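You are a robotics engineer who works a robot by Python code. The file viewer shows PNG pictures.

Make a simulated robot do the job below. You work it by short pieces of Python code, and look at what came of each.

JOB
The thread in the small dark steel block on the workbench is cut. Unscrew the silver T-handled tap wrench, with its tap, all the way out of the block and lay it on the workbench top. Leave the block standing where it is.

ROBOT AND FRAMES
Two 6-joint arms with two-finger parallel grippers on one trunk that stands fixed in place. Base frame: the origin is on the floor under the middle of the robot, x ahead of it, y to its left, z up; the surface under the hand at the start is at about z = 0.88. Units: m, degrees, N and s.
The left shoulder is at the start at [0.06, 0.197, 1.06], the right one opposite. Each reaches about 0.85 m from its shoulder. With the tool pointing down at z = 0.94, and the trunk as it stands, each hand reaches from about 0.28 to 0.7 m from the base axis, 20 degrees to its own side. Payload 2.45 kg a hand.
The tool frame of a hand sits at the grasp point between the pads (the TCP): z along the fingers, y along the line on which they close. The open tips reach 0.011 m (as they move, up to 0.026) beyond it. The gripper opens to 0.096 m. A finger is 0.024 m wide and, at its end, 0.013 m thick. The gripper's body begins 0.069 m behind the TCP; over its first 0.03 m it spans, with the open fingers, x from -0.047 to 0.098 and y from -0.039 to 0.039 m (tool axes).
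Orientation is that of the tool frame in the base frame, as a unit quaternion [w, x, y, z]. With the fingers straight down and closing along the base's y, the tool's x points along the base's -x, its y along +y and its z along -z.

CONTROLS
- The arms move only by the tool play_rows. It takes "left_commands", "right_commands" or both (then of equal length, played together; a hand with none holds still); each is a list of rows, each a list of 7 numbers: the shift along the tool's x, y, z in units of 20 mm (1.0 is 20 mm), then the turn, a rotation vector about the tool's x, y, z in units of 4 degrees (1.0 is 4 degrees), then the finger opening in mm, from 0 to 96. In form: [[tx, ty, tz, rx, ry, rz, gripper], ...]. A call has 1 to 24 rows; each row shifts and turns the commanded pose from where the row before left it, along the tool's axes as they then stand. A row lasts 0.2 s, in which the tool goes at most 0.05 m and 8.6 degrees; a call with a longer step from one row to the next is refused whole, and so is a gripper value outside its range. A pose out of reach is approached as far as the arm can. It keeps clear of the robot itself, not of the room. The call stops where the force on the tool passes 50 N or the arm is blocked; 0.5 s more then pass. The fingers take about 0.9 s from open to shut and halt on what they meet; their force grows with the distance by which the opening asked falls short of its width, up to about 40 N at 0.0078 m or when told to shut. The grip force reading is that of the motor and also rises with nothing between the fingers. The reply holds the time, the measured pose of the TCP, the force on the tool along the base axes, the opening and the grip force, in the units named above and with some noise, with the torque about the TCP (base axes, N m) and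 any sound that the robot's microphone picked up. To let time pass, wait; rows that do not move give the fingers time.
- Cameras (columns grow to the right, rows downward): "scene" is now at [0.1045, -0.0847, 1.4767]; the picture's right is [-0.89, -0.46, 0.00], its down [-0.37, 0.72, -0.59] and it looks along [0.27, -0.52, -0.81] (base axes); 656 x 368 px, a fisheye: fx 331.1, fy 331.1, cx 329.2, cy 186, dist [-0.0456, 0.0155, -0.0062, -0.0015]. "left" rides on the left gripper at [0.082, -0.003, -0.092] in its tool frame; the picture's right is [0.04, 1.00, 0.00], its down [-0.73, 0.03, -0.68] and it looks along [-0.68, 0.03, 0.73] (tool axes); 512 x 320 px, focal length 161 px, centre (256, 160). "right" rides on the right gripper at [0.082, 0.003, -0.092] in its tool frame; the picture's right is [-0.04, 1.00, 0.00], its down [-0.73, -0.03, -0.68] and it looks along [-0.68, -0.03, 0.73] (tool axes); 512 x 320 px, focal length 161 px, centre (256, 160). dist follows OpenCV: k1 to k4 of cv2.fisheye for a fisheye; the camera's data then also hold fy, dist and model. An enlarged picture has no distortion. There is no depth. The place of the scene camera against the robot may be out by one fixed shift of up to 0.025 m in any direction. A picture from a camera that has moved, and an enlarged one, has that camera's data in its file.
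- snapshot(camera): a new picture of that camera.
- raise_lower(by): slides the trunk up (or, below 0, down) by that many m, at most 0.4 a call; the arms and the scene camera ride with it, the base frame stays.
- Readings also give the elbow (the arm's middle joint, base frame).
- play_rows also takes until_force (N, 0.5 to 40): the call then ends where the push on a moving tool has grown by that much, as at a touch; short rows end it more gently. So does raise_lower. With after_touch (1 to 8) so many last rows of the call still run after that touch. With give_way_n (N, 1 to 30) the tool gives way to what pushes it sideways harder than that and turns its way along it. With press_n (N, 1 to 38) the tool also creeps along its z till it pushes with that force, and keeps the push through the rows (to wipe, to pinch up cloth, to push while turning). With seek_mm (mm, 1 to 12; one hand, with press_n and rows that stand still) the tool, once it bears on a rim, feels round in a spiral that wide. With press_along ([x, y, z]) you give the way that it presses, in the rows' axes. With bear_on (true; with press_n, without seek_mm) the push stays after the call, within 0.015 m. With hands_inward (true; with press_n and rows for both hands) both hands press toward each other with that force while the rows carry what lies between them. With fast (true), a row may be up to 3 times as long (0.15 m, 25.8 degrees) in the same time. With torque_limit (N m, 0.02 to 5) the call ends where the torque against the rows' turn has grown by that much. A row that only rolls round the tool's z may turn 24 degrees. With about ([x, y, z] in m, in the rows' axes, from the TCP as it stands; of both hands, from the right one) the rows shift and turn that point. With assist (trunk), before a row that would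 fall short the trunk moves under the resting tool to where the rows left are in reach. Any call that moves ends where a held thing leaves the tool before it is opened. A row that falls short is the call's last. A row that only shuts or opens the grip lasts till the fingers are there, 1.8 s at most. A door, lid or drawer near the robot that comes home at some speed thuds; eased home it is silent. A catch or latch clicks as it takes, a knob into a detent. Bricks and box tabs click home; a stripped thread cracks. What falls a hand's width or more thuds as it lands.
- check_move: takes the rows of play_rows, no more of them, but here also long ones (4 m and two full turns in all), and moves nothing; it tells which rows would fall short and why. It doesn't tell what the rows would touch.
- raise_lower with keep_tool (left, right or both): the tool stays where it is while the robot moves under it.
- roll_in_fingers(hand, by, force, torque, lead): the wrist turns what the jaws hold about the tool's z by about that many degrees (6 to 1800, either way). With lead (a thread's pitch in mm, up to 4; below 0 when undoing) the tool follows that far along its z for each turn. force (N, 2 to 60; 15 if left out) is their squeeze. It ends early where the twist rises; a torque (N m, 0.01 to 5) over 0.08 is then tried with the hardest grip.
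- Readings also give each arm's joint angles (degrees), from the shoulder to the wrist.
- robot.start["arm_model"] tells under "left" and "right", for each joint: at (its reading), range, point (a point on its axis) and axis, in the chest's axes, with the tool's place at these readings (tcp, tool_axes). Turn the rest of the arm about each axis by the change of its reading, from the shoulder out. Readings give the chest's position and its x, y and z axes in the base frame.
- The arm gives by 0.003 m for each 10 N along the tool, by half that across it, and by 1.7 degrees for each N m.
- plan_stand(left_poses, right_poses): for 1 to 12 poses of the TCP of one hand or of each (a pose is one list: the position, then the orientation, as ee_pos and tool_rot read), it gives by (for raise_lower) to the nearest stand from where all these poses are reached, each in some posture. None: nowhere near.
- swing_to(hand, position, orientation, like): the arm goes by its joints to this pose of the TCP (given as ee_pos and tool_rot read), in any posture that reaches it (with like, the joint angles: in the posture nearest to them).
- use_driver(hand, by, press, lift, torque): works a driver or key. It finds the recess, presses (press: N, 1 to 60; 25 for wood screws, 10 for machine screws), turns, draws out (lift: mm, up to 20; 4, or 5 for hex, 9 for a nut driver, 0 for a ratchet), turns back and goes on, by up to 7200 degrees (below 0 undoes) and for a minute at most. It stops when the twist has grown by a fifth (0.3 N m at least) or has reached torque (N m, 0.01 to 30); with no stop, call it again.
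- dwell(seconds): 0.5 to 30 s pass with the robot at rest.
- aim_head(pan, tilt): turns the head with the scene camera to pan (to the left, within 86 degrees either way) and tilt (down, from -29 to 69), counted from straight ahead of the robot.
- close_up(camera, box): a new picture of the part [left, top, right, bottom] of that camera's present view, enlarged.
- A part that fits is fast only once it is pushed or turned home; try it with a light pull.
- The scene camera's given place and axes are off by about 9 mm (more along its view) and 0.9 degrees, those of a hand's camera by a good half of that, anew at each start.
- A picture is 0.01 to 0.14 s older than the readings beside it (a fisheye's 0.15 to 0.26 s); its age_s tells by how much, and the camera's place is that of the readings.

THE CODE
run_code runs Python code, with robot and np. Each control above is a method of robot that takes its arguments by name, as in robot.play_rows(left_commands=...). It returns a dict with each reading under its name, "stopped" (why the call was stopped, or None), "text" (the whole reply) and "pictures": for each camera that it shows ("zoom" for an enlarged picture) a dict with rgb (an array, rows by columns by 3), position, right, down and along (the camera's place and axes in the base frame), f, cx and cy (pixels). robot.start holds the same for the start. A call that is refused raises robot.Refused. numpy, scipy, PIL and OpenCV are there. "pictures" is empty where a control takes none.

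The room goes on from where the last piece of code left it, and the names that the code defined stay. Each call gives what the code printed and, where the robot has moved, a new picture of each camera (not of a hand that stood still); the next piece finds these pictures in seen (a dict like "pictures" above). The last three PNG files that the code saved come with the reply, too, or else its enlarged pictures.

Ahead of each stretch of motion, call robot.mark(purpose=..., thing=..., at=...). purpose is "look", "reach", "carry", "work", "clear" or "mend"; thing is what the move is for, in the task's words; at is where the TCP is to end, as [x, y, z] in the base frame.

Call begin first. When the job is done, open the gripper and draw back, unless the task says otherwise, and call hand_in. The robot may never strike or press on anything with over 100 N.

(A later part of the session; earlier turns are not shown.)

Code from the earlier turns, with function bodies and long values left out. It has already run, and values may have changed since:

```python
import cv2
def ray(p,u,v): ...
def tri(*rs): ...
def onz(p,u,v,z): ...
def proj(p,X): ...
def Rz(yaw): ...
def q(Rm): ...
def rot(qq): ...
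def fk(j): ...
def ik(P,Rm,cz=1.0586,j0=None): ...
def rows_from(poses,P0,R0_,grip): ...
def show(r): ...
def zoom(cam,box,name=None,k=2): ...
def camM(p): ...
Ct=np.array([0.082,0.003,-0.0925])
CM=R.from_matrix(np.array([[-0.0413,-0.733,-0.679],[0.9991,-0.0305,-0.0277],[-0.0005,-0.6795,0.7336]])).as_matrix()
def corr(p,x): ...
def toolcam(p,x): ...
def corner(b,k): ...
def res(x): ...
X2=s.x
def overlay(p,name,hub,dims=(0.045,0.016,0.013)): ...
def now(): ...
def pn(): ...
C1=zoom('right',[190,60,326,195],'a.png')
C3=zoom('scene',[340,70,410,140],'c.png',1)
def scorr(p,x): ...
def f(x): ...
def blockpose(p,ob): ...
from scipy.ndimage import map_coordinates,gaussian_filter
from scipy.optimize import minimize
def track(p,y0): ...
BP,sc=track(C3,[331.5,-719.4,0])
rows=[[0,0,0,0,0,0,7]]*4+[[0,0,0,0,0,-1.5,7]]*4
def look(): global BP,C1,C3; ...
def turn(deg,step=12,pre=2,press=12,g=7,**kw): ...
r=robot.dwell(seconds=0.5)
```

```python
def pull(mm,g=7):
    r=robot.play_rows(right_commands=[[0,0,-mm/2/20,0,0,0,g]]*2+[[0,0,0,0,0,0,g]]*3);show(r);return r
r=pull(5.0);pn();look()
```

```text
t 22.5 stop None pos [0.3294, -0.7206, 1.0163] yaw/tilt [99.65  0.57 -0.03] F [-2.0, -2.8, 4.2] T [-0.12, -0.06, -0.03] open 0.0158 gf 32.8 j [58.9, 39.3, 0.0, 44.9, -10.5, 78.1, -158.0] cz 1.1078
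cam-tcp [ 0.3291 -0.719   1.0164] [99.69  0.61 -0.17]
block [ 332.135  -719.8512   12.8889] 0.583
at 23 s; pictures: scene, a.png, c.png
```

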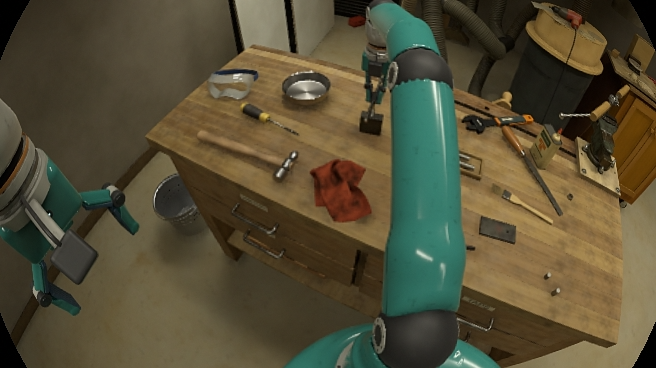

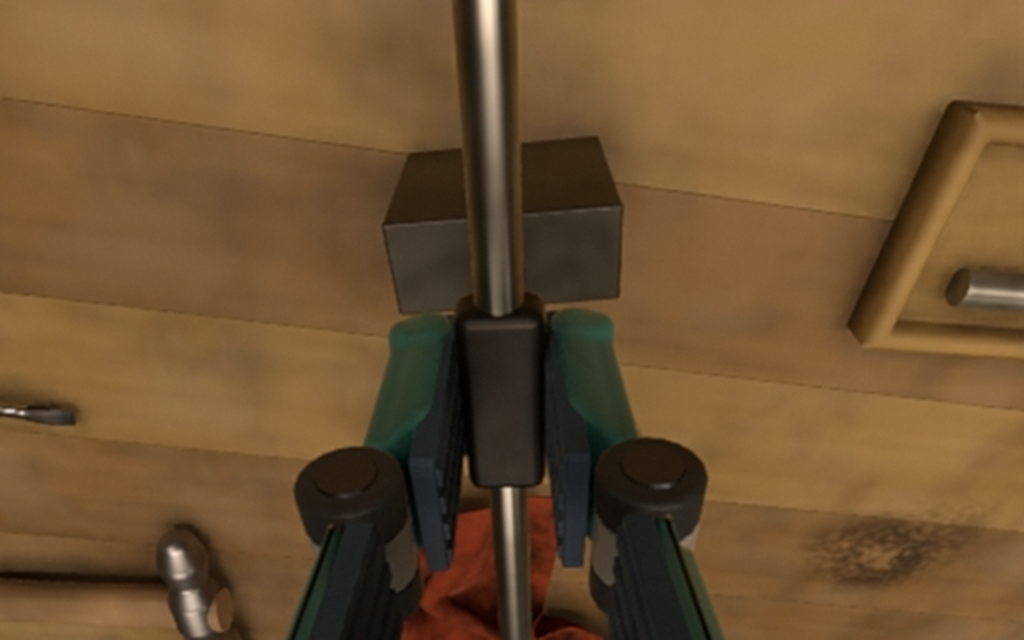

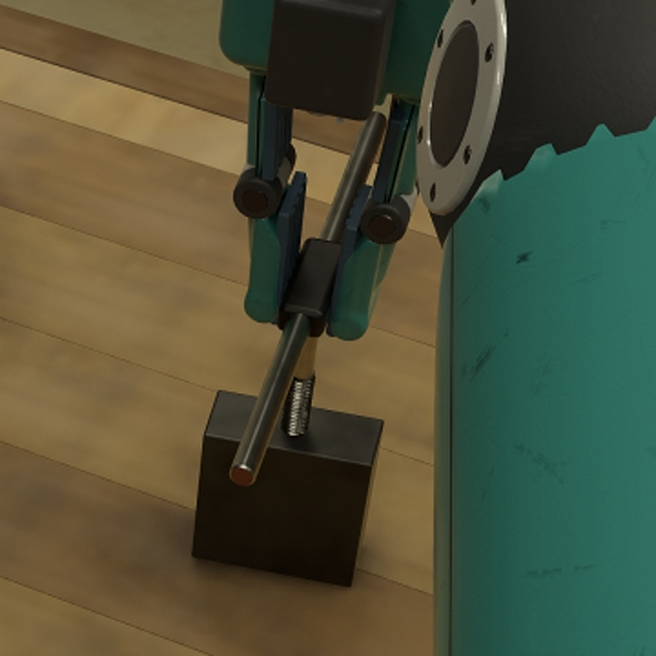

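```python
YAW=100.0
def sh(d,g,roll=0):
    t=Rz(YAW).inv().apply(np.array(d,float))/20
    return [float(t[0]),float(t[1]),float(t[2]),0,0,-roll/4,g]
r=robot.play_rows(right_commands=[sh([-0.5,-0.6,2.5],7)]*2+[sh([0,0,0],7)]*3);show(r);pn();look()
```

```text
t 23.6 stop None pos [0.3292, -0.7211, 1.0162] yaw/tilt [99.82 -0.07 -0.09] F [-0.1, 0.0, -6.3] T [0.06, -0.08, -0.01] open 0.0158 gf 31.4 j [59.1, 40.0, 0.0, 43.3, -10.2, 79.5, -158.5] cz 1.107
cam-tcp [ 0.3295 -0.7204  1.0164] [99.78 -0.03 -0.16]
block [ 331.7945 -718.7531   10.6625] 0.502
at 24 s; pictures: scene, a.png, c.png
```

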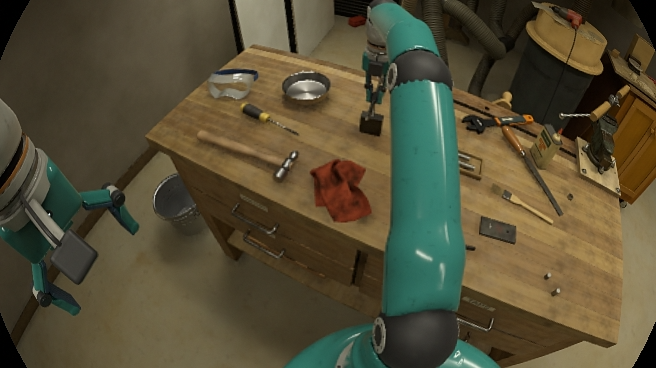

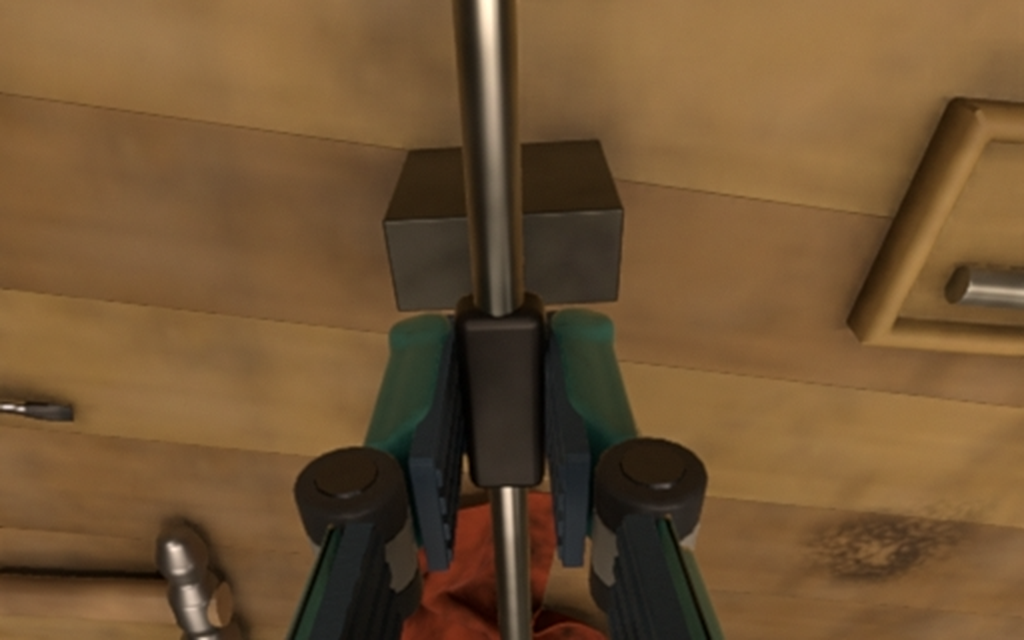

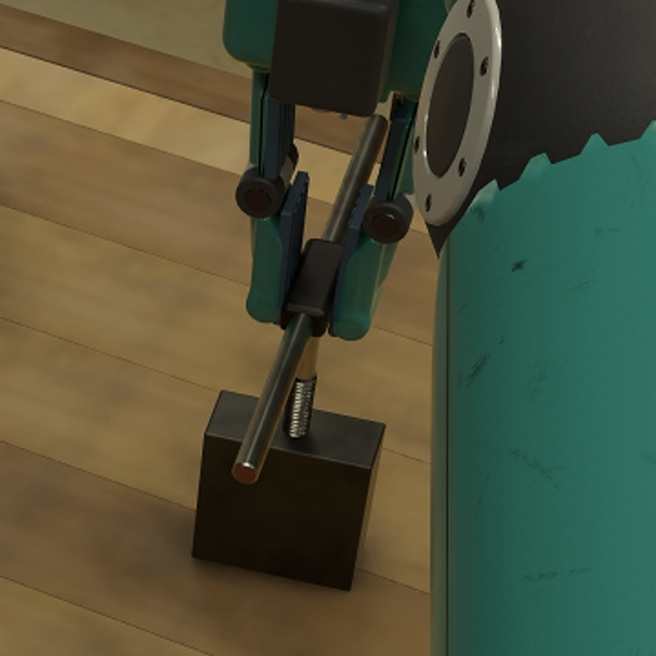

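```python
def regrip(up=23,down=26,dxy=(0,0),back=180):
    global YAW
    robot.mark(purpose='reach',thing='tap wrench',at=[0.331,-0.72,1.017])
    rows=[sh([0,0,0],30),sh([0,0,up/2],30),sh([0,0,up/2],30)]
    n=int(np.ceil(back/23))
    rows+=[[0,0,0,0,0,back/n/4,30]]*n
    YAW-=back
    rows+=[sh([dxy[0],dxy[1],-down*0.15],30),sh([0,0,-down*0.45],30),sh([0,0,-down*0.4],30),sh([0,0,0],30)]
    r=robot.play_rows(right_commands=rows);show(r);return r
r=regrip();pn();look();D1=zoom('right',[190,60,326,195],'b.png')
```

```text
t 27.9 stop None pos [0.3291, -0.7213, 1.015] yaw/tilt [-80.1   -0.15  -0.18] F [0.9, 0.2, -0.6] T [0.01, 0.03, 0.01] open 0.0301 gf 0.1 j [58.9, 39.9, 0.0, 44.0, -10.5, 78.8, 21.6] cz 1.107
cam-tcp [ 0.3313 -0.7205  1.0143] [-79.94  -0.05  -0.09]
block [ 331.6529 -718.8518   10.4621] 0.511
at 28 s; pictures: scene, right, a.png, c.png, b.png
```

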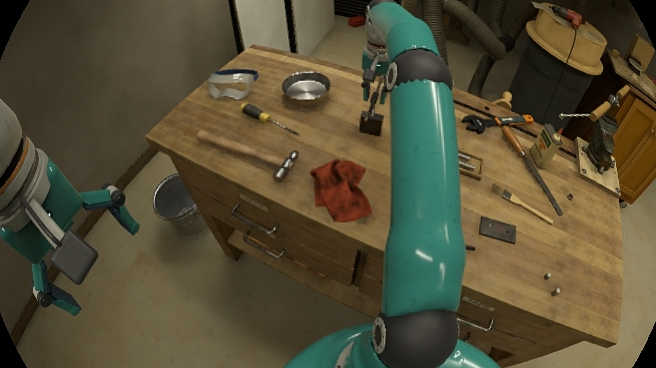

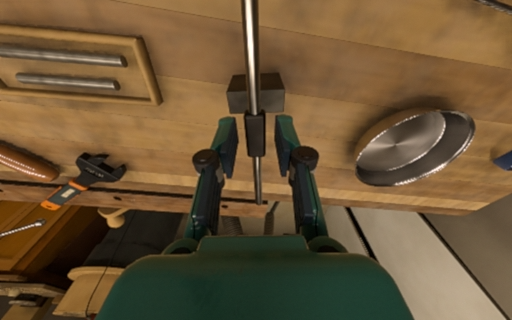

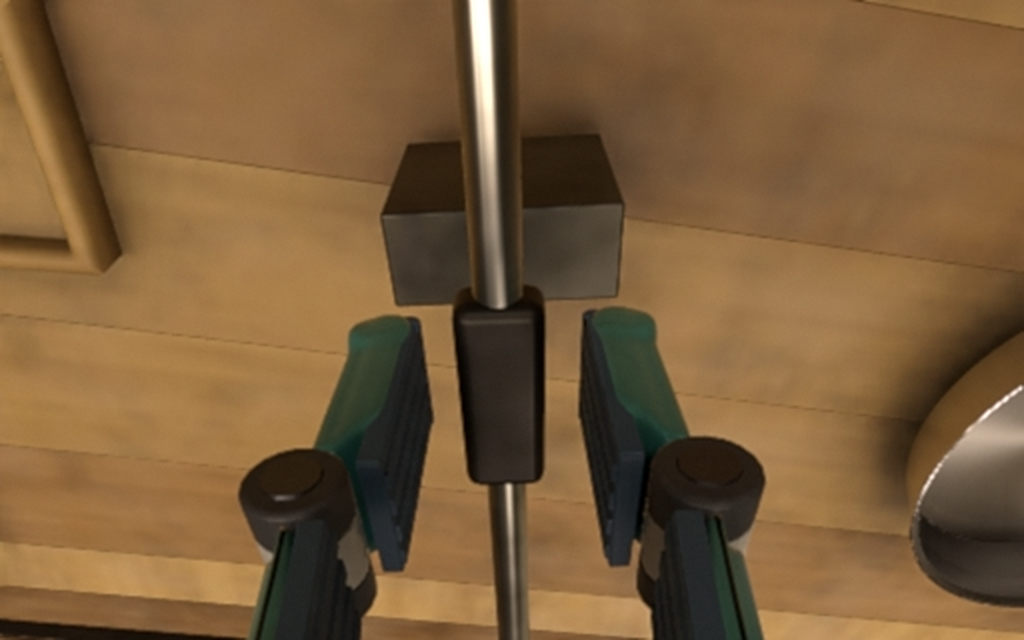

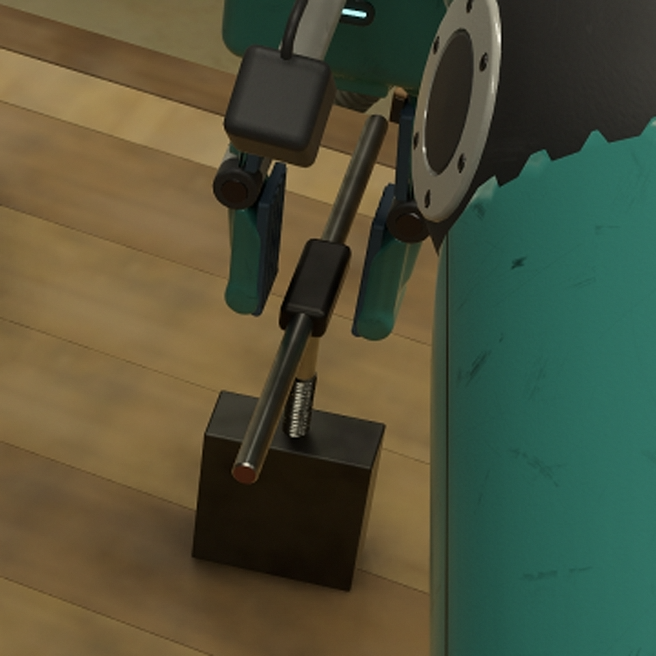

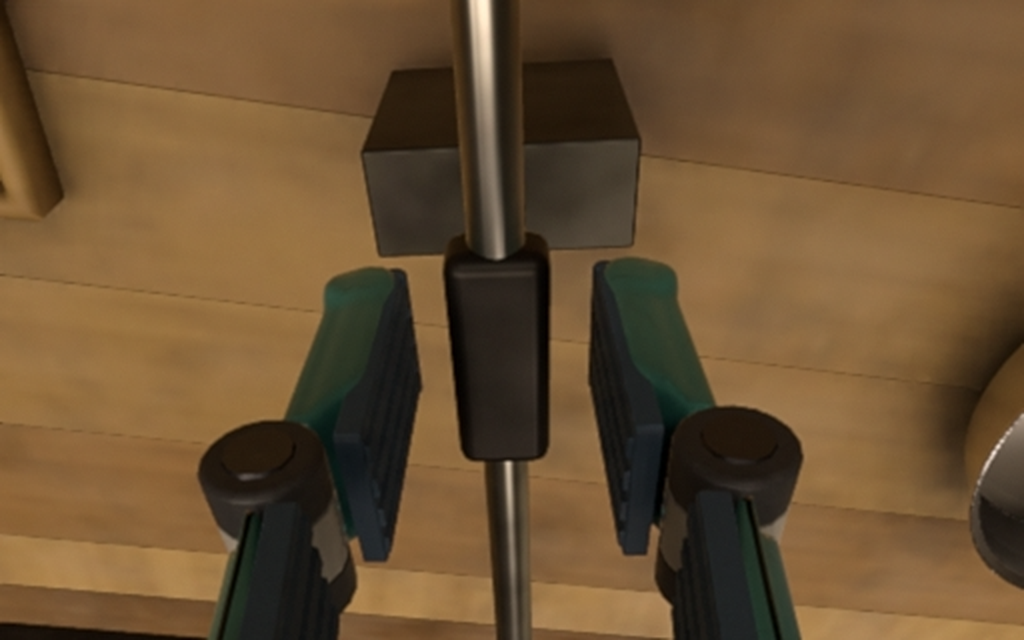

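```python
def htrack(p,y0):
    pc=corr(p,X2);g=gaussian_filter(np.log(p['rgb'][...,0].astype(float)+10),0.8)
    def score(y):
        b=X2[6:13].copy();b[0]=y[0]/1000;b[1]=y[1]/1000;b[3]=np.radians(y[2])
        pts=np.array([proj(pc,corner(b,a+c+d)) for a in 'tb' for c in 'nf' for d in '+-']).astype(np.float32)
        h=cv2.convexHull(pts)[:,0];cen=h.mean(0);v=[]
        for i in range(len(h)):
            a,c=h[i],h[(i+1)%len(h)];d=c-a;n=np.array([d[1],-d[0]])/np.linalg.norm(d)
            if n@(a-cen)<0:n=-n
            Q=a+np.linspace(0.08,0.92,25)[:,None]*d
            v.append(np.clip(map_coordinates(g,(Q+1*n).T[::-1],order=1)-map_coordinates(g,(Q-1*n).T[::-1],order=1),0,1.5).mean())
        return -np.mean(v)
    c=[np.array(y0)+[a,b,d] for a in (-2,-1,0,1,2) for b in (-2,-1,0,1,2) for d in (-2,0,2)]
    c.sort(key=score)
    best=min((minimize(score,y,method='Nelder-Mead',options=dict(initial_simplex=np.vstack([y,y+np.eye(3)*[0.5,0.5,1]]),xatol=0.03,fatol=1e-4)) for y in c[:3]),key=lambda s:s.fun)
    Mt=camM(p)@CM.T;P=p['position']-Mt@Ct
    off=Mt.T@(np.r_[best.x[:2]/1000,P[2]-0.011]-P)*1000
    return best.x,round(-best.fun,3),off
print(htrack(D1,BP));print(htrack(C1,BP))
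```

```text
(array([ 330.4497, -718.668 ,   10.4682]), np.float64(0.325), array([ 1.9192, -0.4609, 10.9991]))
(array([ 330.4515, -718.7005,   10.4187]), np.float64(0.324), array([ 1.8868, -0.4648, 10.9991]))
at 28 s; pictures: none, as the robot has not moved
```

```python
def stroke(dx=0,dy=0,dz=0,deg=180,press=12,step=12):
    global YAW
    robot.mark(purpose='work',thing='tap wrench',at=[0.331,-0.719,1.017])
    r=robot.play_rows(right_commands=[[dx/20,dy/20,-dz/20,0,0,0,21],[0,0,0,0,0,0,7]]);show(r)
    r=turn(deg,step=step,pre=3,press=press);YAW+=deg
    return r
r=stroke(1.3,-0.4,1.5);pn();look();print(htrack(C1,BP))
r=pull(8.0);pn();look();print(htrack(C1,BP))
```

```text
t 28.9 stop None pos [0.3281, -0.7194, 1.0174] yaw/tilt [-79.93   0.06   0.25] F [0.6, 1.4, 0.4] T [0.03, -0.06, 0.03] open 0.0161 gf 30.6 j [59.1, 39.3, 0.0, 44.6, -10.1, 78.7, 21.4] cz 1.1071
t 33.0 stop None pos [0.3289, -0.719, 1.018] yaw/tilt [99.82  0.35 -0.3 ] F [1.3, -2.2, 11.7] T [-0.02, 0.02, 0.01] open 0.0161 gf 29.6 j [59.0, 39.4, 0.0, 44.6, -10.2, 78.5, -158.5] cz 1.1091
["right joints allow a turn about the tool's z of: [330.0, -10.0]"]
cam-tcp [ 0.329  -0.718   1.0177] [100.     0.42  -0.34]
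block [ 331.635  -718.548    10.9557] 0.508
(array([ 329.8227, -718.7897,   11.3764]), np.float64(0.287), array([ 0.8397, -0.6477, 11.0105]))
t 34.0 stop None pos [0.3287, -0.7207, 1.0174] yaw/tilt [99.98  0.1  -0.24] F [-0.1, -0.7, -1.7] T [-0.07, -0.11, -0.01] open 0.0161 gf 29.4 j [59.0, 39.6, 0.0, 43.8, -10.1, 79.3, -158.6] cz 1.1083
cam-tcp [ 0.3305 -0.7208  1.0185] [99.97  0.16 -0.21]
block [ 331.7357 -718.8109   10.9216] 0.508
(array([ 331.1056, -720.9736,   10.5882]), np.float64(0.285), array([ 0.2318, -0.5007, 11.0026]))
at 34 s; pictures: scene, right, a.png, c.png
```

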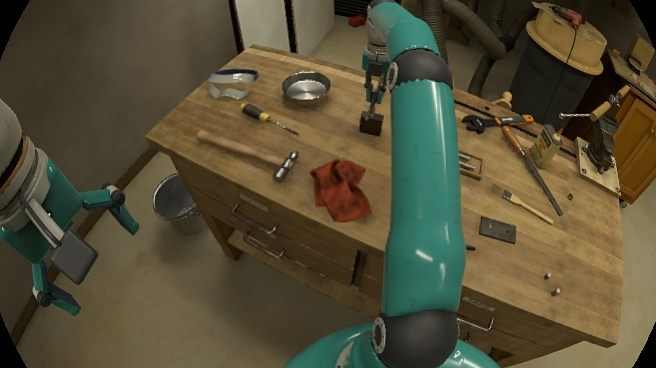

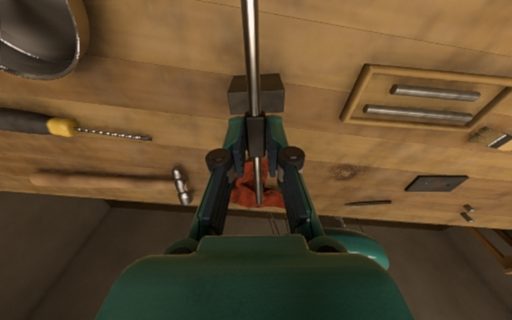

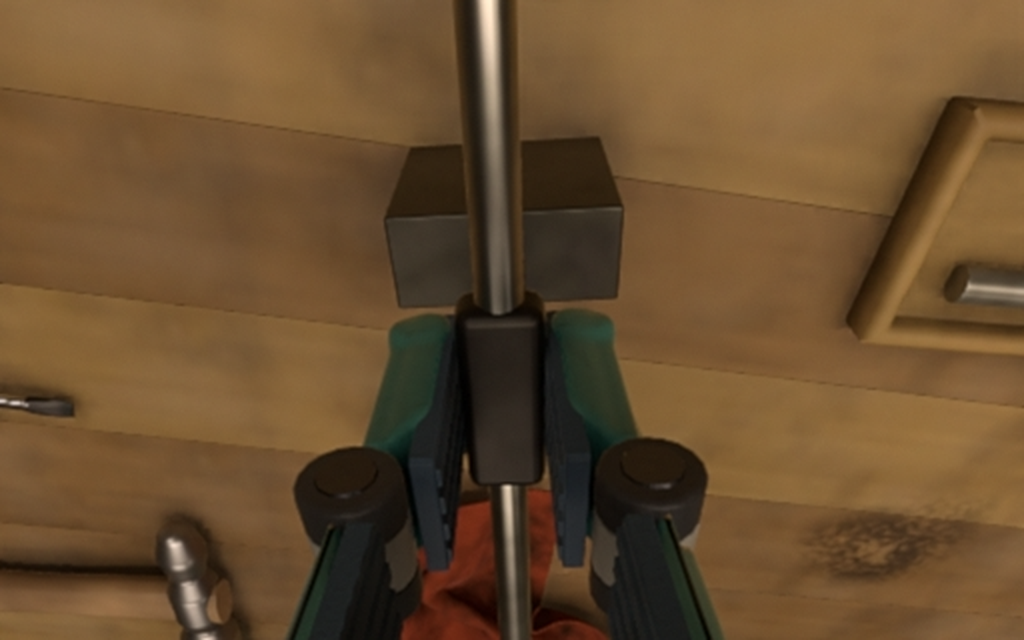

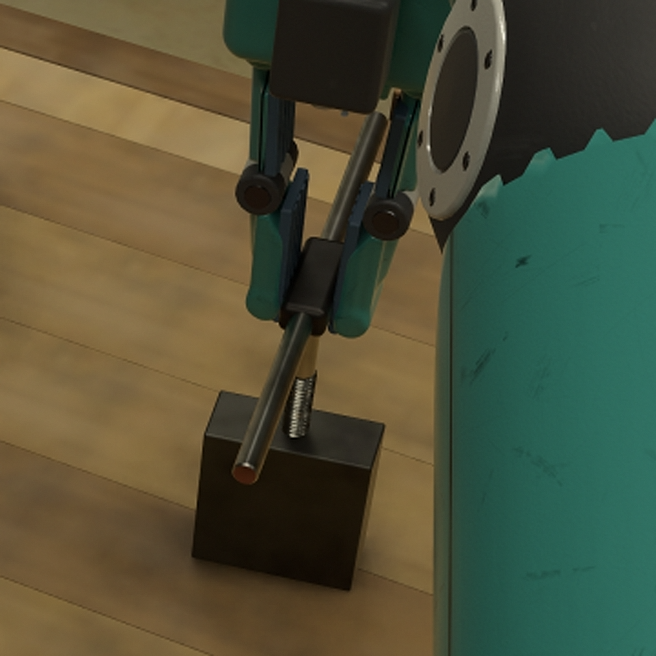

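```python
r=pull(1.8);pn()
if r['right_ft_force'][2]<-3.2:
    r=regrip(down=25);pn();look();print(htrack(C1,BP))
else: look()
```

```text
t 35.1 stop None pos [0.3288, -0.7203, 1.0174] yaw/tilt [100.07  -0.15  -0.18] F [-0.5, -1.1, -4.0] T [0.0, 0.0, -0.01] open 0.0161 gf 30.3 j [59.0, 39.7, 0.0, 43.6, -10.2, 79.6, -158.6] cz 1.1083
cam-tcp [ 0.3289 -0.7198  1.0183] [100.08  -0.24  -0.08]
t 39.6 stop None pos [0.3291, -0.7195, 1.0167] yaw/tilt [-79.86   0.     0.  ] F [-0.3, 0.5, 0.4] T [-0.02, 0.02, -0.03] open 0.0297 gf 0.0 j [58.9, 39.4, 0.0, 44.5, -10.4, 79.0, 21.5] cz 1.1083
cam-tcp [ 0.3305 -0.7191  1.0176] [-79.82   0.08  -0.04]
block [ 331.4263 -718.0177    9.1388] 0.49
(array([ 330.3979, -718.6094,    9.5154]), np.float64(0.337), array([ 0.5029,  0.0366, 11.0007]))
at 40 s; pictures: scene, right, a.png, c.png
```

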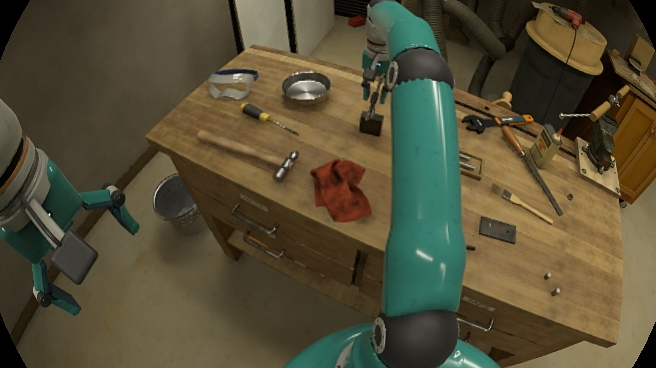

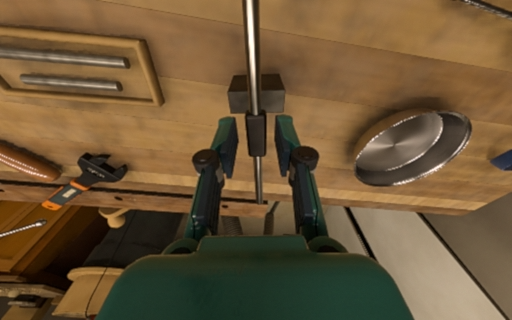

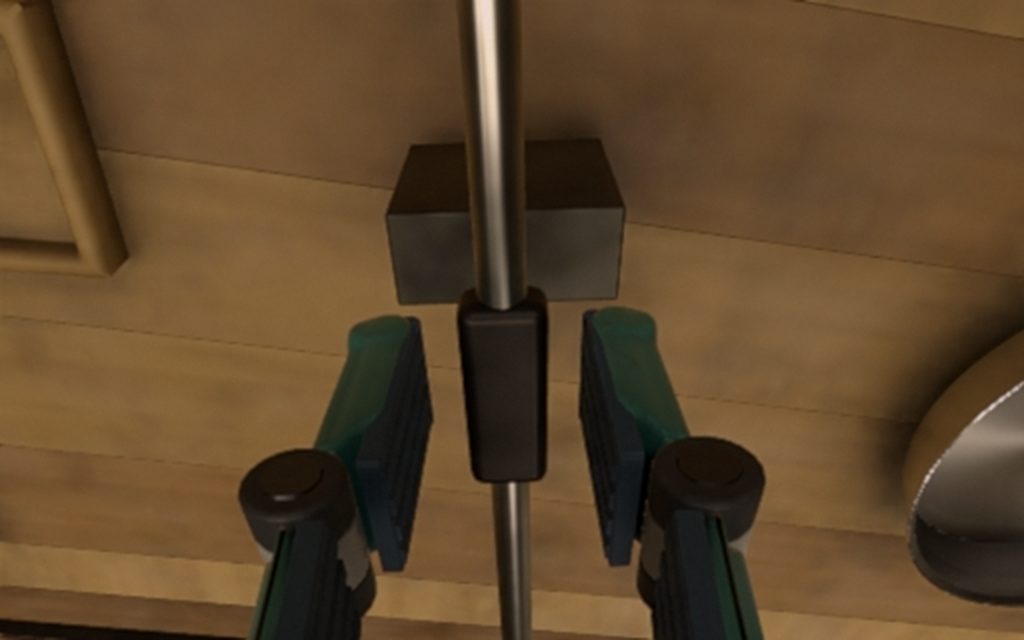

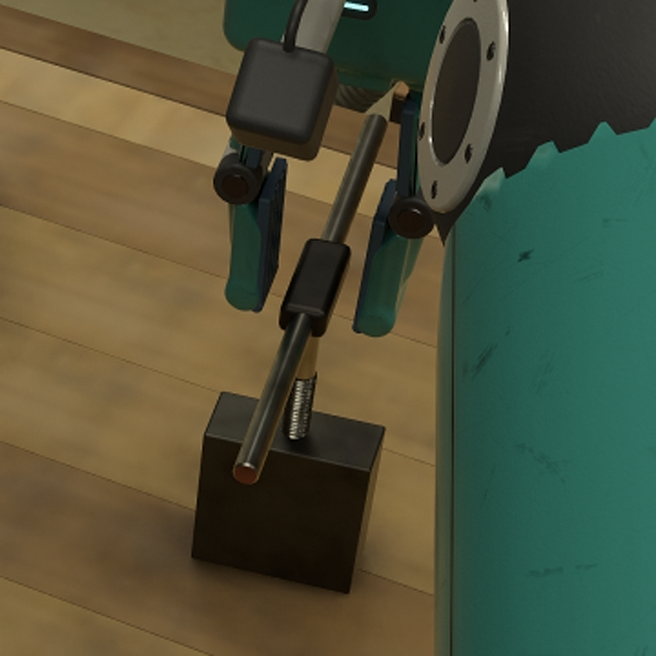

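```python
TOT=460
def cycle():
    global TOT,r
    b,s_,off=htrack(C1,BP)
    dx=float(np.clip(off[0]-0.2,-2,2));dy=float(np.clip(off[1]+0.1,-2,2))
    if abs(off[0])>3 or abs(off[1])>3 or s_<0.2: print('off centre',off,s_);return False
    r=stroke(dx,dy,0);TOT+=180
    if r['stopped']: look();return False
    r=pull(9.8);look();print('total',TOT)
    if r['right_ft_force'][2]>-3.0 or abs(BP[2])>18: return False
    r=regrip(down=24.5);look();print(htrack(C1,BP))
    return r['stopped'] is None
for i in range(2):
    if not cycle():break
```

```text
t 41.0 stop None pos [0.3285, -0.7181, 1.0178] yaw/tilt [-80.02   0.     0.  ] F [1.6, 0.3, 2.0] T [-0.01, 0.0, 0.04] open 0.0159 gf 29.9 j [58.9, 39.3, 0.0, 44.5, -10.4, 79.0, 21.5] cz 1.1084
t 45.1 stop None pos [0.3284, -0.7204, 1.0183] yaw/tilt [99.82  0.19 -0.31] F [1.6, -0.2, 13.9] T [0.11, 0.02, 0.02] open 0.0159 gf 29.1 j [59.1, 39.5, 0.0, 44.1, -10.1, 78.9, -158.6] cz 1.1075
["right joints allow a turn about the tool's z of: [330.0, -10.0]"]
t 46.2 stop None pos [0.3271, -0.7201, 1.0196] yaw/tilt [99.82 -0.22 -0.26] F [1.3, 0.0, -6.6] T [0.01, -0.13, 0.02] open 0.0159 gf 29.0 j [59.1, 39.4, 0.0, 44.0, -10.0, 79.4, -158.7] cz 1.1078
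block [ 331.0653 -716.5185   14.6215] 0.468
total 640
t 50.5 stop None pos [0.3288, -0.7212, 1.0206] yaw/tilt [-80.02  -0.07  -0.09] F [-0.7, 0.4, -0.1] T [0.0, 0.0, -0.01] open 0.0303 gf 0.2 j [58.9, 39.4, 0.0, 43.9, -10.5, 79.5, 21.4] cz 1.1089
block [ 330.7683 -717.6561    9.2353] 0.492
(array([ 328.2418, -718.6238,    9.4251]), np.float64(0.32), array([ 0.6344, -0.2317, 11.0006]))
t 51.5 stop None pos [0.3288, -0.7207, 1.0209] yaw/tilt [-80.02   0.     0.  ] F [2.2, 1.3, -0.1] T [0.02, -0.02, 0.01] open 0.0161 gf 35.7 j [58.9, 39.3, 0.0, 44.0, -10.5, 79.5, 21.4] cz 1.1089
t 55.6 stop None pos [0.3275, -0.7181, 1.0222] yaw/tilt [99.82  0.03 -0.32] F [0.9, 2.9, 11.9] T [0.14, 0.16, 0.0] open 0.0161 gf 36.4 j [59.1, 39.3, 0.0, 44.1, -10.0, 79.3, -158.6] cz 1.1085
["right joints allow a turn about the tool's z of: [330.0, -10.0]"]
t 56.7 stop None pos [0.3278, -0.7194, 1.0209] yaw/tilt [99.82 -0.13 -0.34] F [0.9, 0.5, -5.6] T [0.12, -0.03, -0.03] open 0.0161 gf 36.3 j [59.1, 39.1, 0.0, 44.1, -10.0, 79.5, -158.7] cz 1.1083
block [ 330.5371 -718.3031    9.1204] 0.475
total 820
t 61.1 stop None pos [0.3271, -0.7195, 1.0217] yaw/tilt [-80.02  -0.18   0.15] F [-0.1, -0.1, 0.6] T [0.03, 0.01, 0.01] open 0.0306 gf 0.1 j [59.0, 39.0, 0.0, 44.4, -10.2, 79.2, 21.3] cz 1.1083
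block [ 330.4723 -718.2943    8.6591] 0.485
(array([ 328.2029, -719.2422,    8.755 ]), np.float64(0.328), array([ 0.5951, -0.3608, 10.9971]))
at 61 s; pictures: scene, right, a.png, c.png
```

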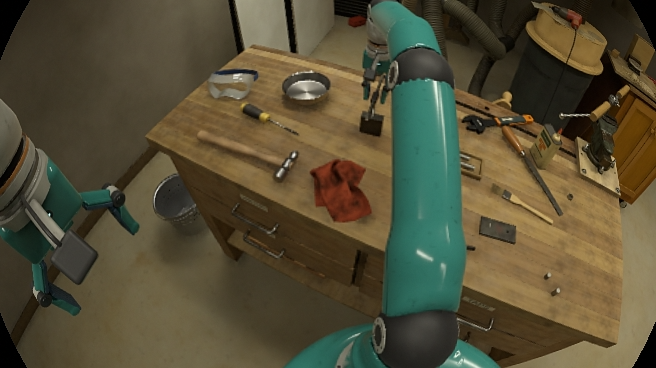

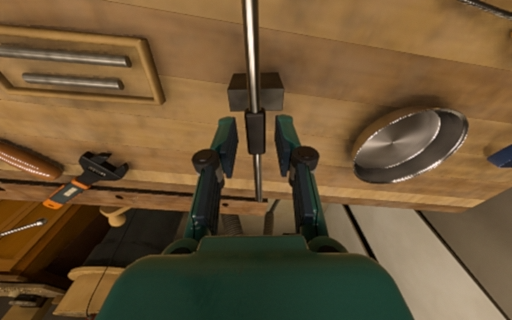

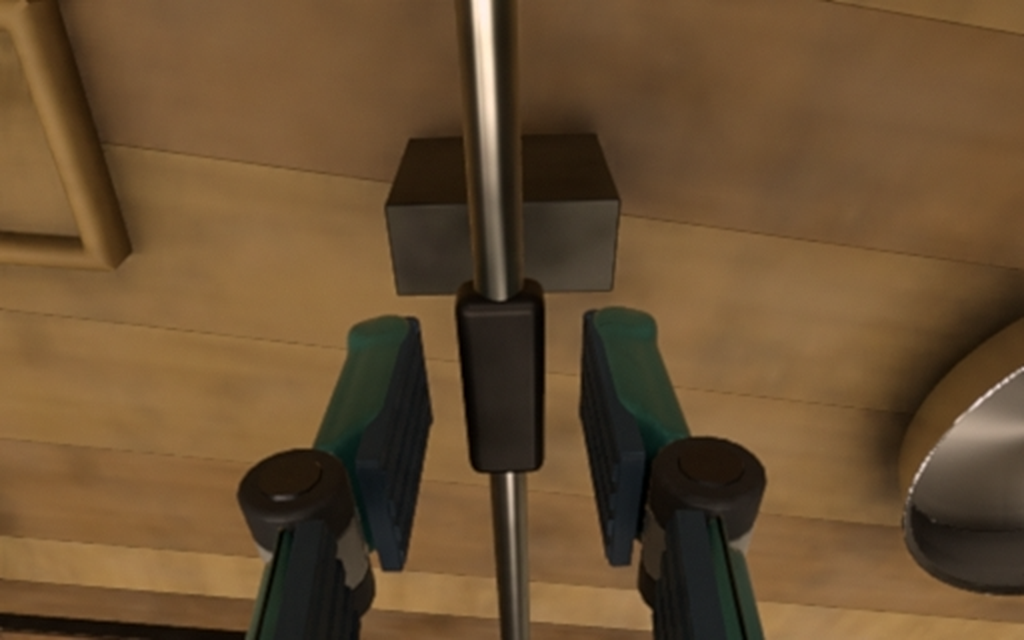

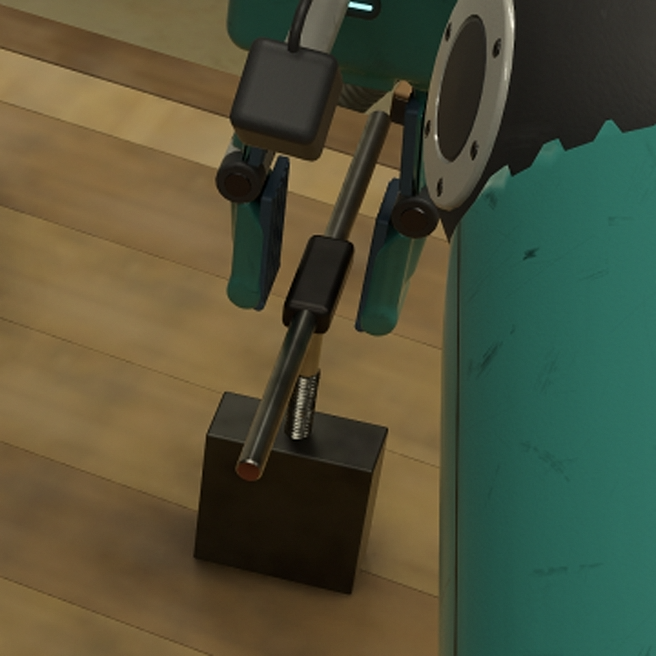

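```python
def cycle():
    global TOT,r
    b,s_,off=htrack(C1,BP)
    dx=float(np.clip(off[0]-0.3,-2,2));dy=float(np.clip(off[1]+0.3,-2,2))
    dz=float(np.clip((1.015+TOT/360*0.00125-r['right_ee_pos'][2])*1000,-3,3))
    if abs(dz)<1.2:dz=0
    if abs(off[0])>3 or abs(off[1])>3 or s_<0.2: print('off centre',off,s_);return False
    r=stroke(dx,dy,dz);TOT+=180
    if r['stopped']: look();return False
    r=pull(9.4);look();print('total',TOT)
    if r['right_ft_force'][2]>-3.0 or abs(BP[2])>18: return False
    r=regrip(down=25.5);look();print(htrack(C1,BP))
    return r['stopped'] is None
for i in range(2):
    if not cycle():break
```

```text
t 62.0 stop None pos [0.3281, -0.7189, 1.02] yaw/tilt [-79.94  -0.35   0.29] F [-2.1, -1.8, 0.8] T [-0.05, -0.02, 0.01] open 0.0158 gf 33.0 j [59.0, 38.9, 0.0, 45.1, -10.3, 78.5, 21.5] cz 1.1084
t 66.1 stop None pos [0.3273, -0.7177, 1.0202] yaw/tilt [99.98  0.1  -0.24] F [-1.1, -1.1, 13.6] T [0.1, 0.17, -0.01] open 0.0158 gf 32.9 j [59.1, 39.2, 0.0, 44.6, -10.0, 78.9, -158.6] cz 1.1079
["right joints allow a turn about the tool's z of: [330.0, -10.0]"]
t 67.2 stop None pos [0.3289, -0.7201, 1.0202] yaw/tilt [99.9  -0.15 -0.18] F [-1.3, 0.0, -5.2] T [-0.03, 0.05, -0.03] open 0.0158 gf 33.6 j [59.0, 39.4, 0.0, 43.8, -10.0, 79.7, -158.7] cz 1.1095
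block [ 330.7721 -718.3066    9.107 ] 0.472
total 1000
t 71.8 stop None pos [0.3294, -0.7184, 1.0198] yaw/tilt [-80.02  -0.25   0.06] F [-0.6, -0.1, -0.3] T [-0.02, 0.01, 0.04] open 0.03 gf 0.0 j [58.8, 38.8, 0.0, 45.2, -10.4, 78.6, 21.6] cz 1.1079
block [ 331.7698 -717.0194   14.7437] 0.471
(array([ 329.6505, -718.2252,    9.2604]), np.float64(0.337), array([-0.6625, -0.568 , 11.001 ]))
t 72.5 stop None pos [0.3295, -0.7204, 1.0186] yaw/tilt [-79.86  -0.25   0.06] F [-0.6, 0.6, 0.3] T [0.01, -0.02, 0.02] open 0.0161 gf 35.2 j [58.9, 39.3, 0.0, 44.5, -10.4, 78.9, 21.5] cz 1.1079
t 76.7 stop None pos [0.3295, -0.7208, 1.0191] yaw/tilt [99.82  0.1  -0.24] F [1.6, 1.5, 15.7] T [0.1, 0.13, -0.02] open 0.0161 gf 35.0 j [59.1, 39.7, 0.0, 43.7, -10.0, 79.2, -158.6] cz 1.1094
["right joints allow a turn about the tool's z of: [330.0, -10.0]"]
t 78.0 stop None pos [0.3277, -0.72, 1.0189] yaw/tilt [100.14  -0.06  -0.25] F [0.1, 0.0, -5.0] T [-0.09, -0.13, 0.01] open 0.0161 gf 35.7 j [59.1, 39.5, 0.0, 43.8, -10.0, 79.5, -158.8] cz 1.1095
block [ 331.205  -717.3683   14.1257] 0.489
total 1180
t 82.1 stop None pos [0.3286, -0.7187, 1.0184] yaw/tilt [-80.02  -0.01   0.16] F [0.4, 0.0, -0.2] T [0.02, 0.0, 0.03] open 0.0301 gf 0.0 j [59.0, 39.2, 0.0, 44.7, -10.3, 78.8, 21.6] cz 1.1095
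block [ 331.1278 -718.099     9.9643] 0.503
(array([ 329.6134, -718.348 ,   10.2393]), np.float64(0.328), array([ 0.5688, -0.9671, 10.9974]))
at 82 s; pictures: scene, right, a.png, c.png
```

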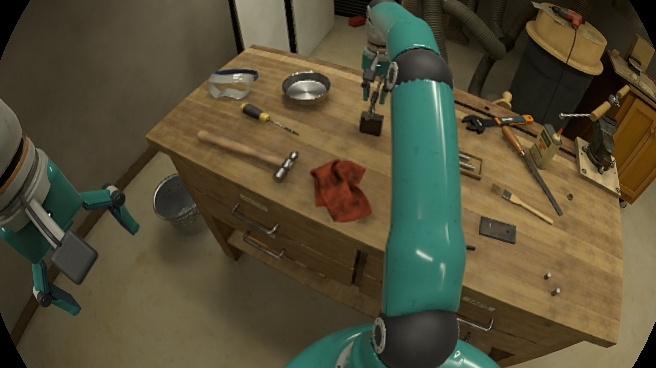

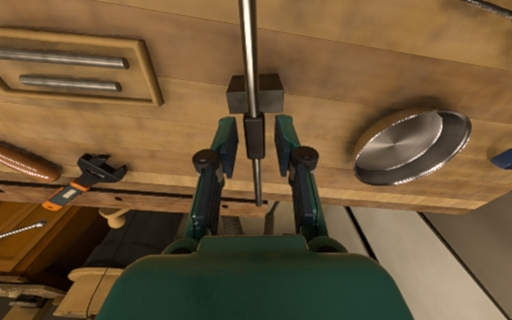

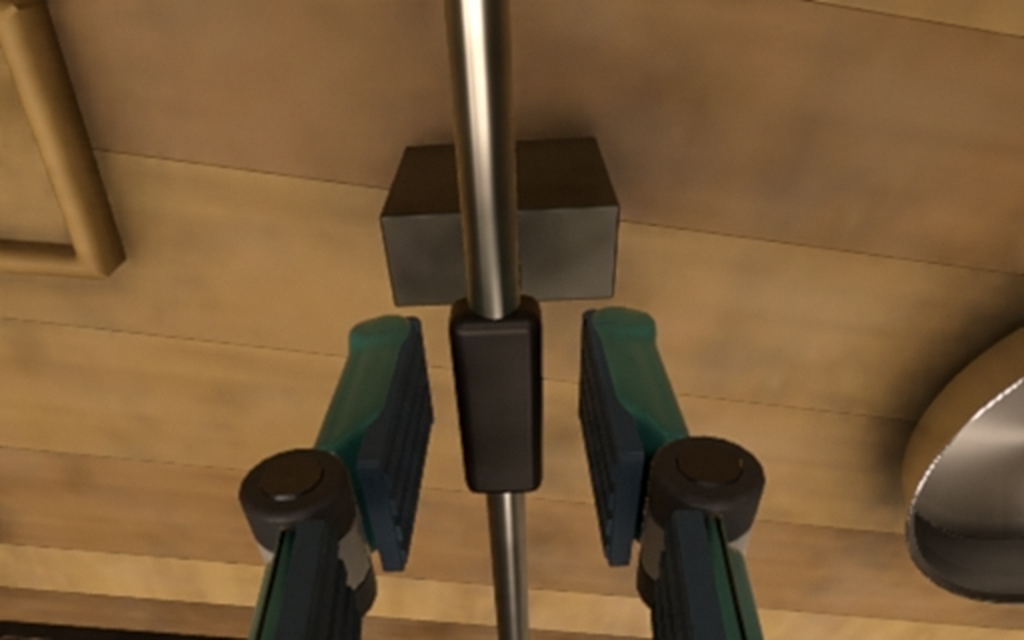

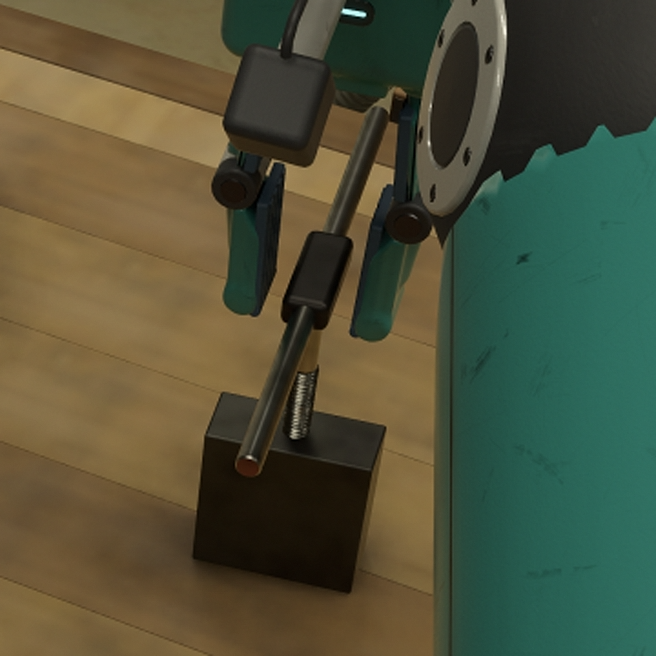

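```python
def look():
    global BP,C1,C3
    C1=zoom('right',[170,40,346,195],'a.png')
    C3=zoom('scene',[340,70,410,140],'c.png',1)
    BP,sc,off=htrack(C1,BP);print('block',BP,sc)
for i in range(3):
    if not cycle():break
```

```text
t 83.5 stop None pos [0.3295, -0.7202, 1.0189] yaw/tilt [-80.02  -0.01   0.16] F [-0.8, -0.1, -0.2] T [-0.07, 0.0, -0.03] open 0.0159 gf 28.1 j [59.0, 39.4, 0.0, 44.4, -10.3, 78.9, 21.6] cz 1.1095
t 87.6 stop None pos [0.3293, -0.7197, 1.0191] yaw/tilt [100.14   0.35  -0.29] F [2.4, -0.3, 13.9] T [0.13, 0.11, 0.0] open 0.0159 gf 27.9 j [59.1, 39.3, 0.0, 44.7, -10.1, 78.5, -158.8] cz 1.1084
["right joints allow a turn about the tool's z of: [330.0, -10.0]"]
t 88.6 stop None pos [0.3295, -0.7205, 1.0192] yaw/tilt [100.07  -0.05  -0.41] F [1.0, 0.6, -4.1] T [0.03, -0.07, 0.02] open 0.0157 gf 27.8 j [59.1, 39.3, 0.0, 44.4, -10.0, 78.9, -158.9] cz 1.1085
block [ 328.9053 -719.1594   10.4076] 0.299
total 1360
t 92.6 stop None pos [0.3288, -0.7202, 1.0165] yaw/tilt [-80.02   0.25  -0.06] F [0.6, 0.1, -0.6] T [-0.03, 0.0, -0.03] open 0.0301 gf 0.1 j [59.1, 39.6, 0.0, 44.2, -10.3, 79.1, 21.3] cz 1.1085
block [ 329.3695 -717.3561   10.2622] 0.312
(array([ 329.3669, -717.3564,   10.2292]), np.float64(0.312), array([ 0.9941,  0.1569, 11.004 ]))
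t 93.5 stop None pos [0.3275, -0.7171, 1.0201] yaw/tilt [-80.02   0.16   0.01] F [-1.8, -0.1, -0.8] T [0.01, 0.0, 0.0] open 0.0159 gf 36.1 j [58.9, 39.2, 0.0, 44.4, -10.3, 79.4, 21.5] cz 1.1085
t 97.7 stop None pos [0.3288, -0.7173, 1.0191] yaw/tilt [99.49  0.35 -0.3 ] F [1.1, 0.6, 14.3] T [0.18, 0.1, -0.15] open 0.0159 gf 35.6 j [58.9, 39.1, 0.0, 44.8, -10.2, 78.6, -158.1] cz 1.1087
["right joints allow a turn about the tool's z of: [330.0, -10.0]"]
t 98.8 stop None pos [0.3298, -0.718, 1.0207] yaw/tilt [99.98  0.19 -0.31] F [1.0, 0.8, -0.6] T [0.04, -0.12, 0.02] open 0.0159 gf 35.8 j [58.9, 38.8, 0.0, 44.8, -10.2, 79.0, -158.5] cz 1.1083
block [ 332.4256 -718.4123    7.9952] 0.018
total 1540
at 99 s; pictures: scene, right, a.png, c.png
```

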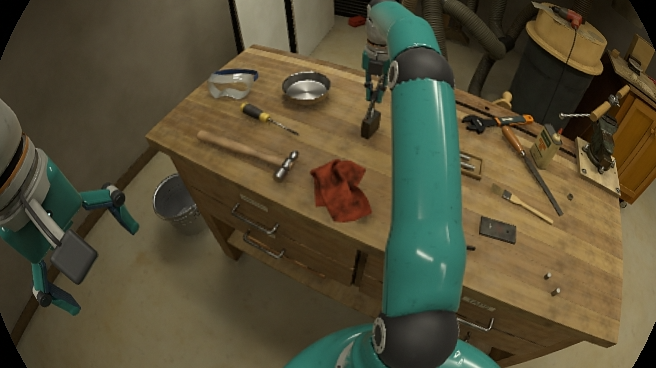

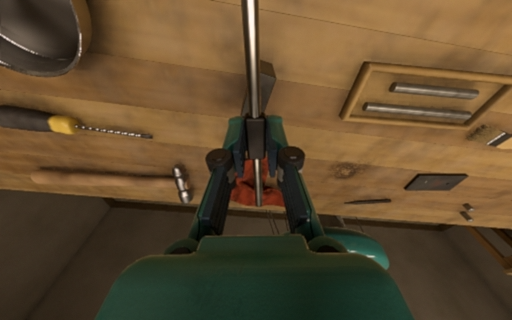

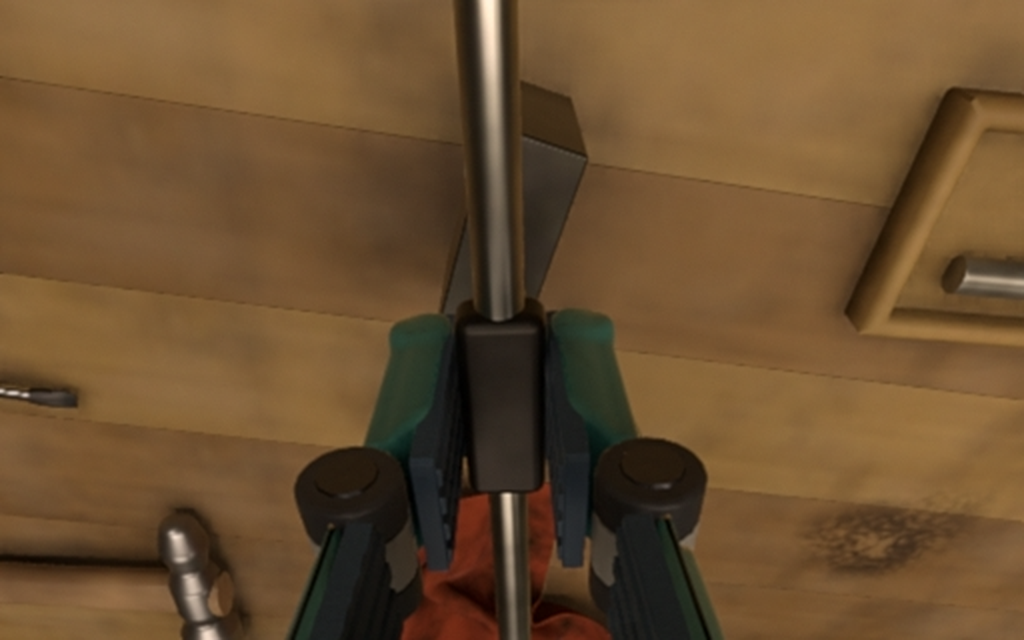

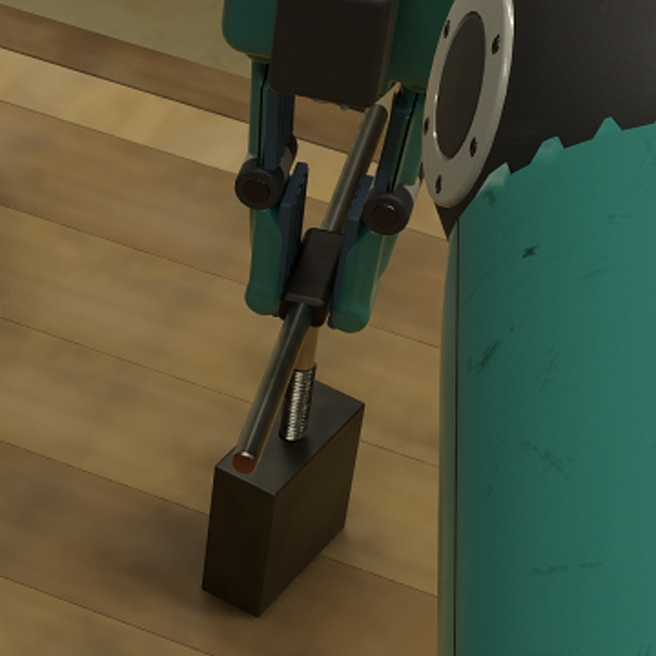

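```python
print(blockpose(C3,{'tn+':(216,466),'tn-':(274,494),'tf-':(364,404)}))
for y in (70,76,82):print(htrack(C1,[329.5,-718.5,y]))
print(track(C3,[331,-718,72]))
Z=zoom('scene',[362,100,382,120],'b.png',2)
```

```text
(array([ 0.3399, -0.7085]), np.float64(6.369212182685162), array([-46.9, -25.4,  58.5, -11.1, -12.4,  34.3]))
(array([ 331.2045, -716.8054,   80.8068]), np.float64(0.175), array([-1.0019, -0.8122, 11.0001]))
(array([ 331.2044, -716.7921,   80.7963]), np.float64(0.175), array([-1.0149, -0.8144, 11.    ]))
(array([ 331.2047, -716.7955,   80.8079]), np.float64(0.175), array([-1.0116, -0.814 , 11.    ]))
(array([ 331.499 , -715.5498,   80.0566]), np.float64(0.471))
at 99 s; pictures: b.png
```

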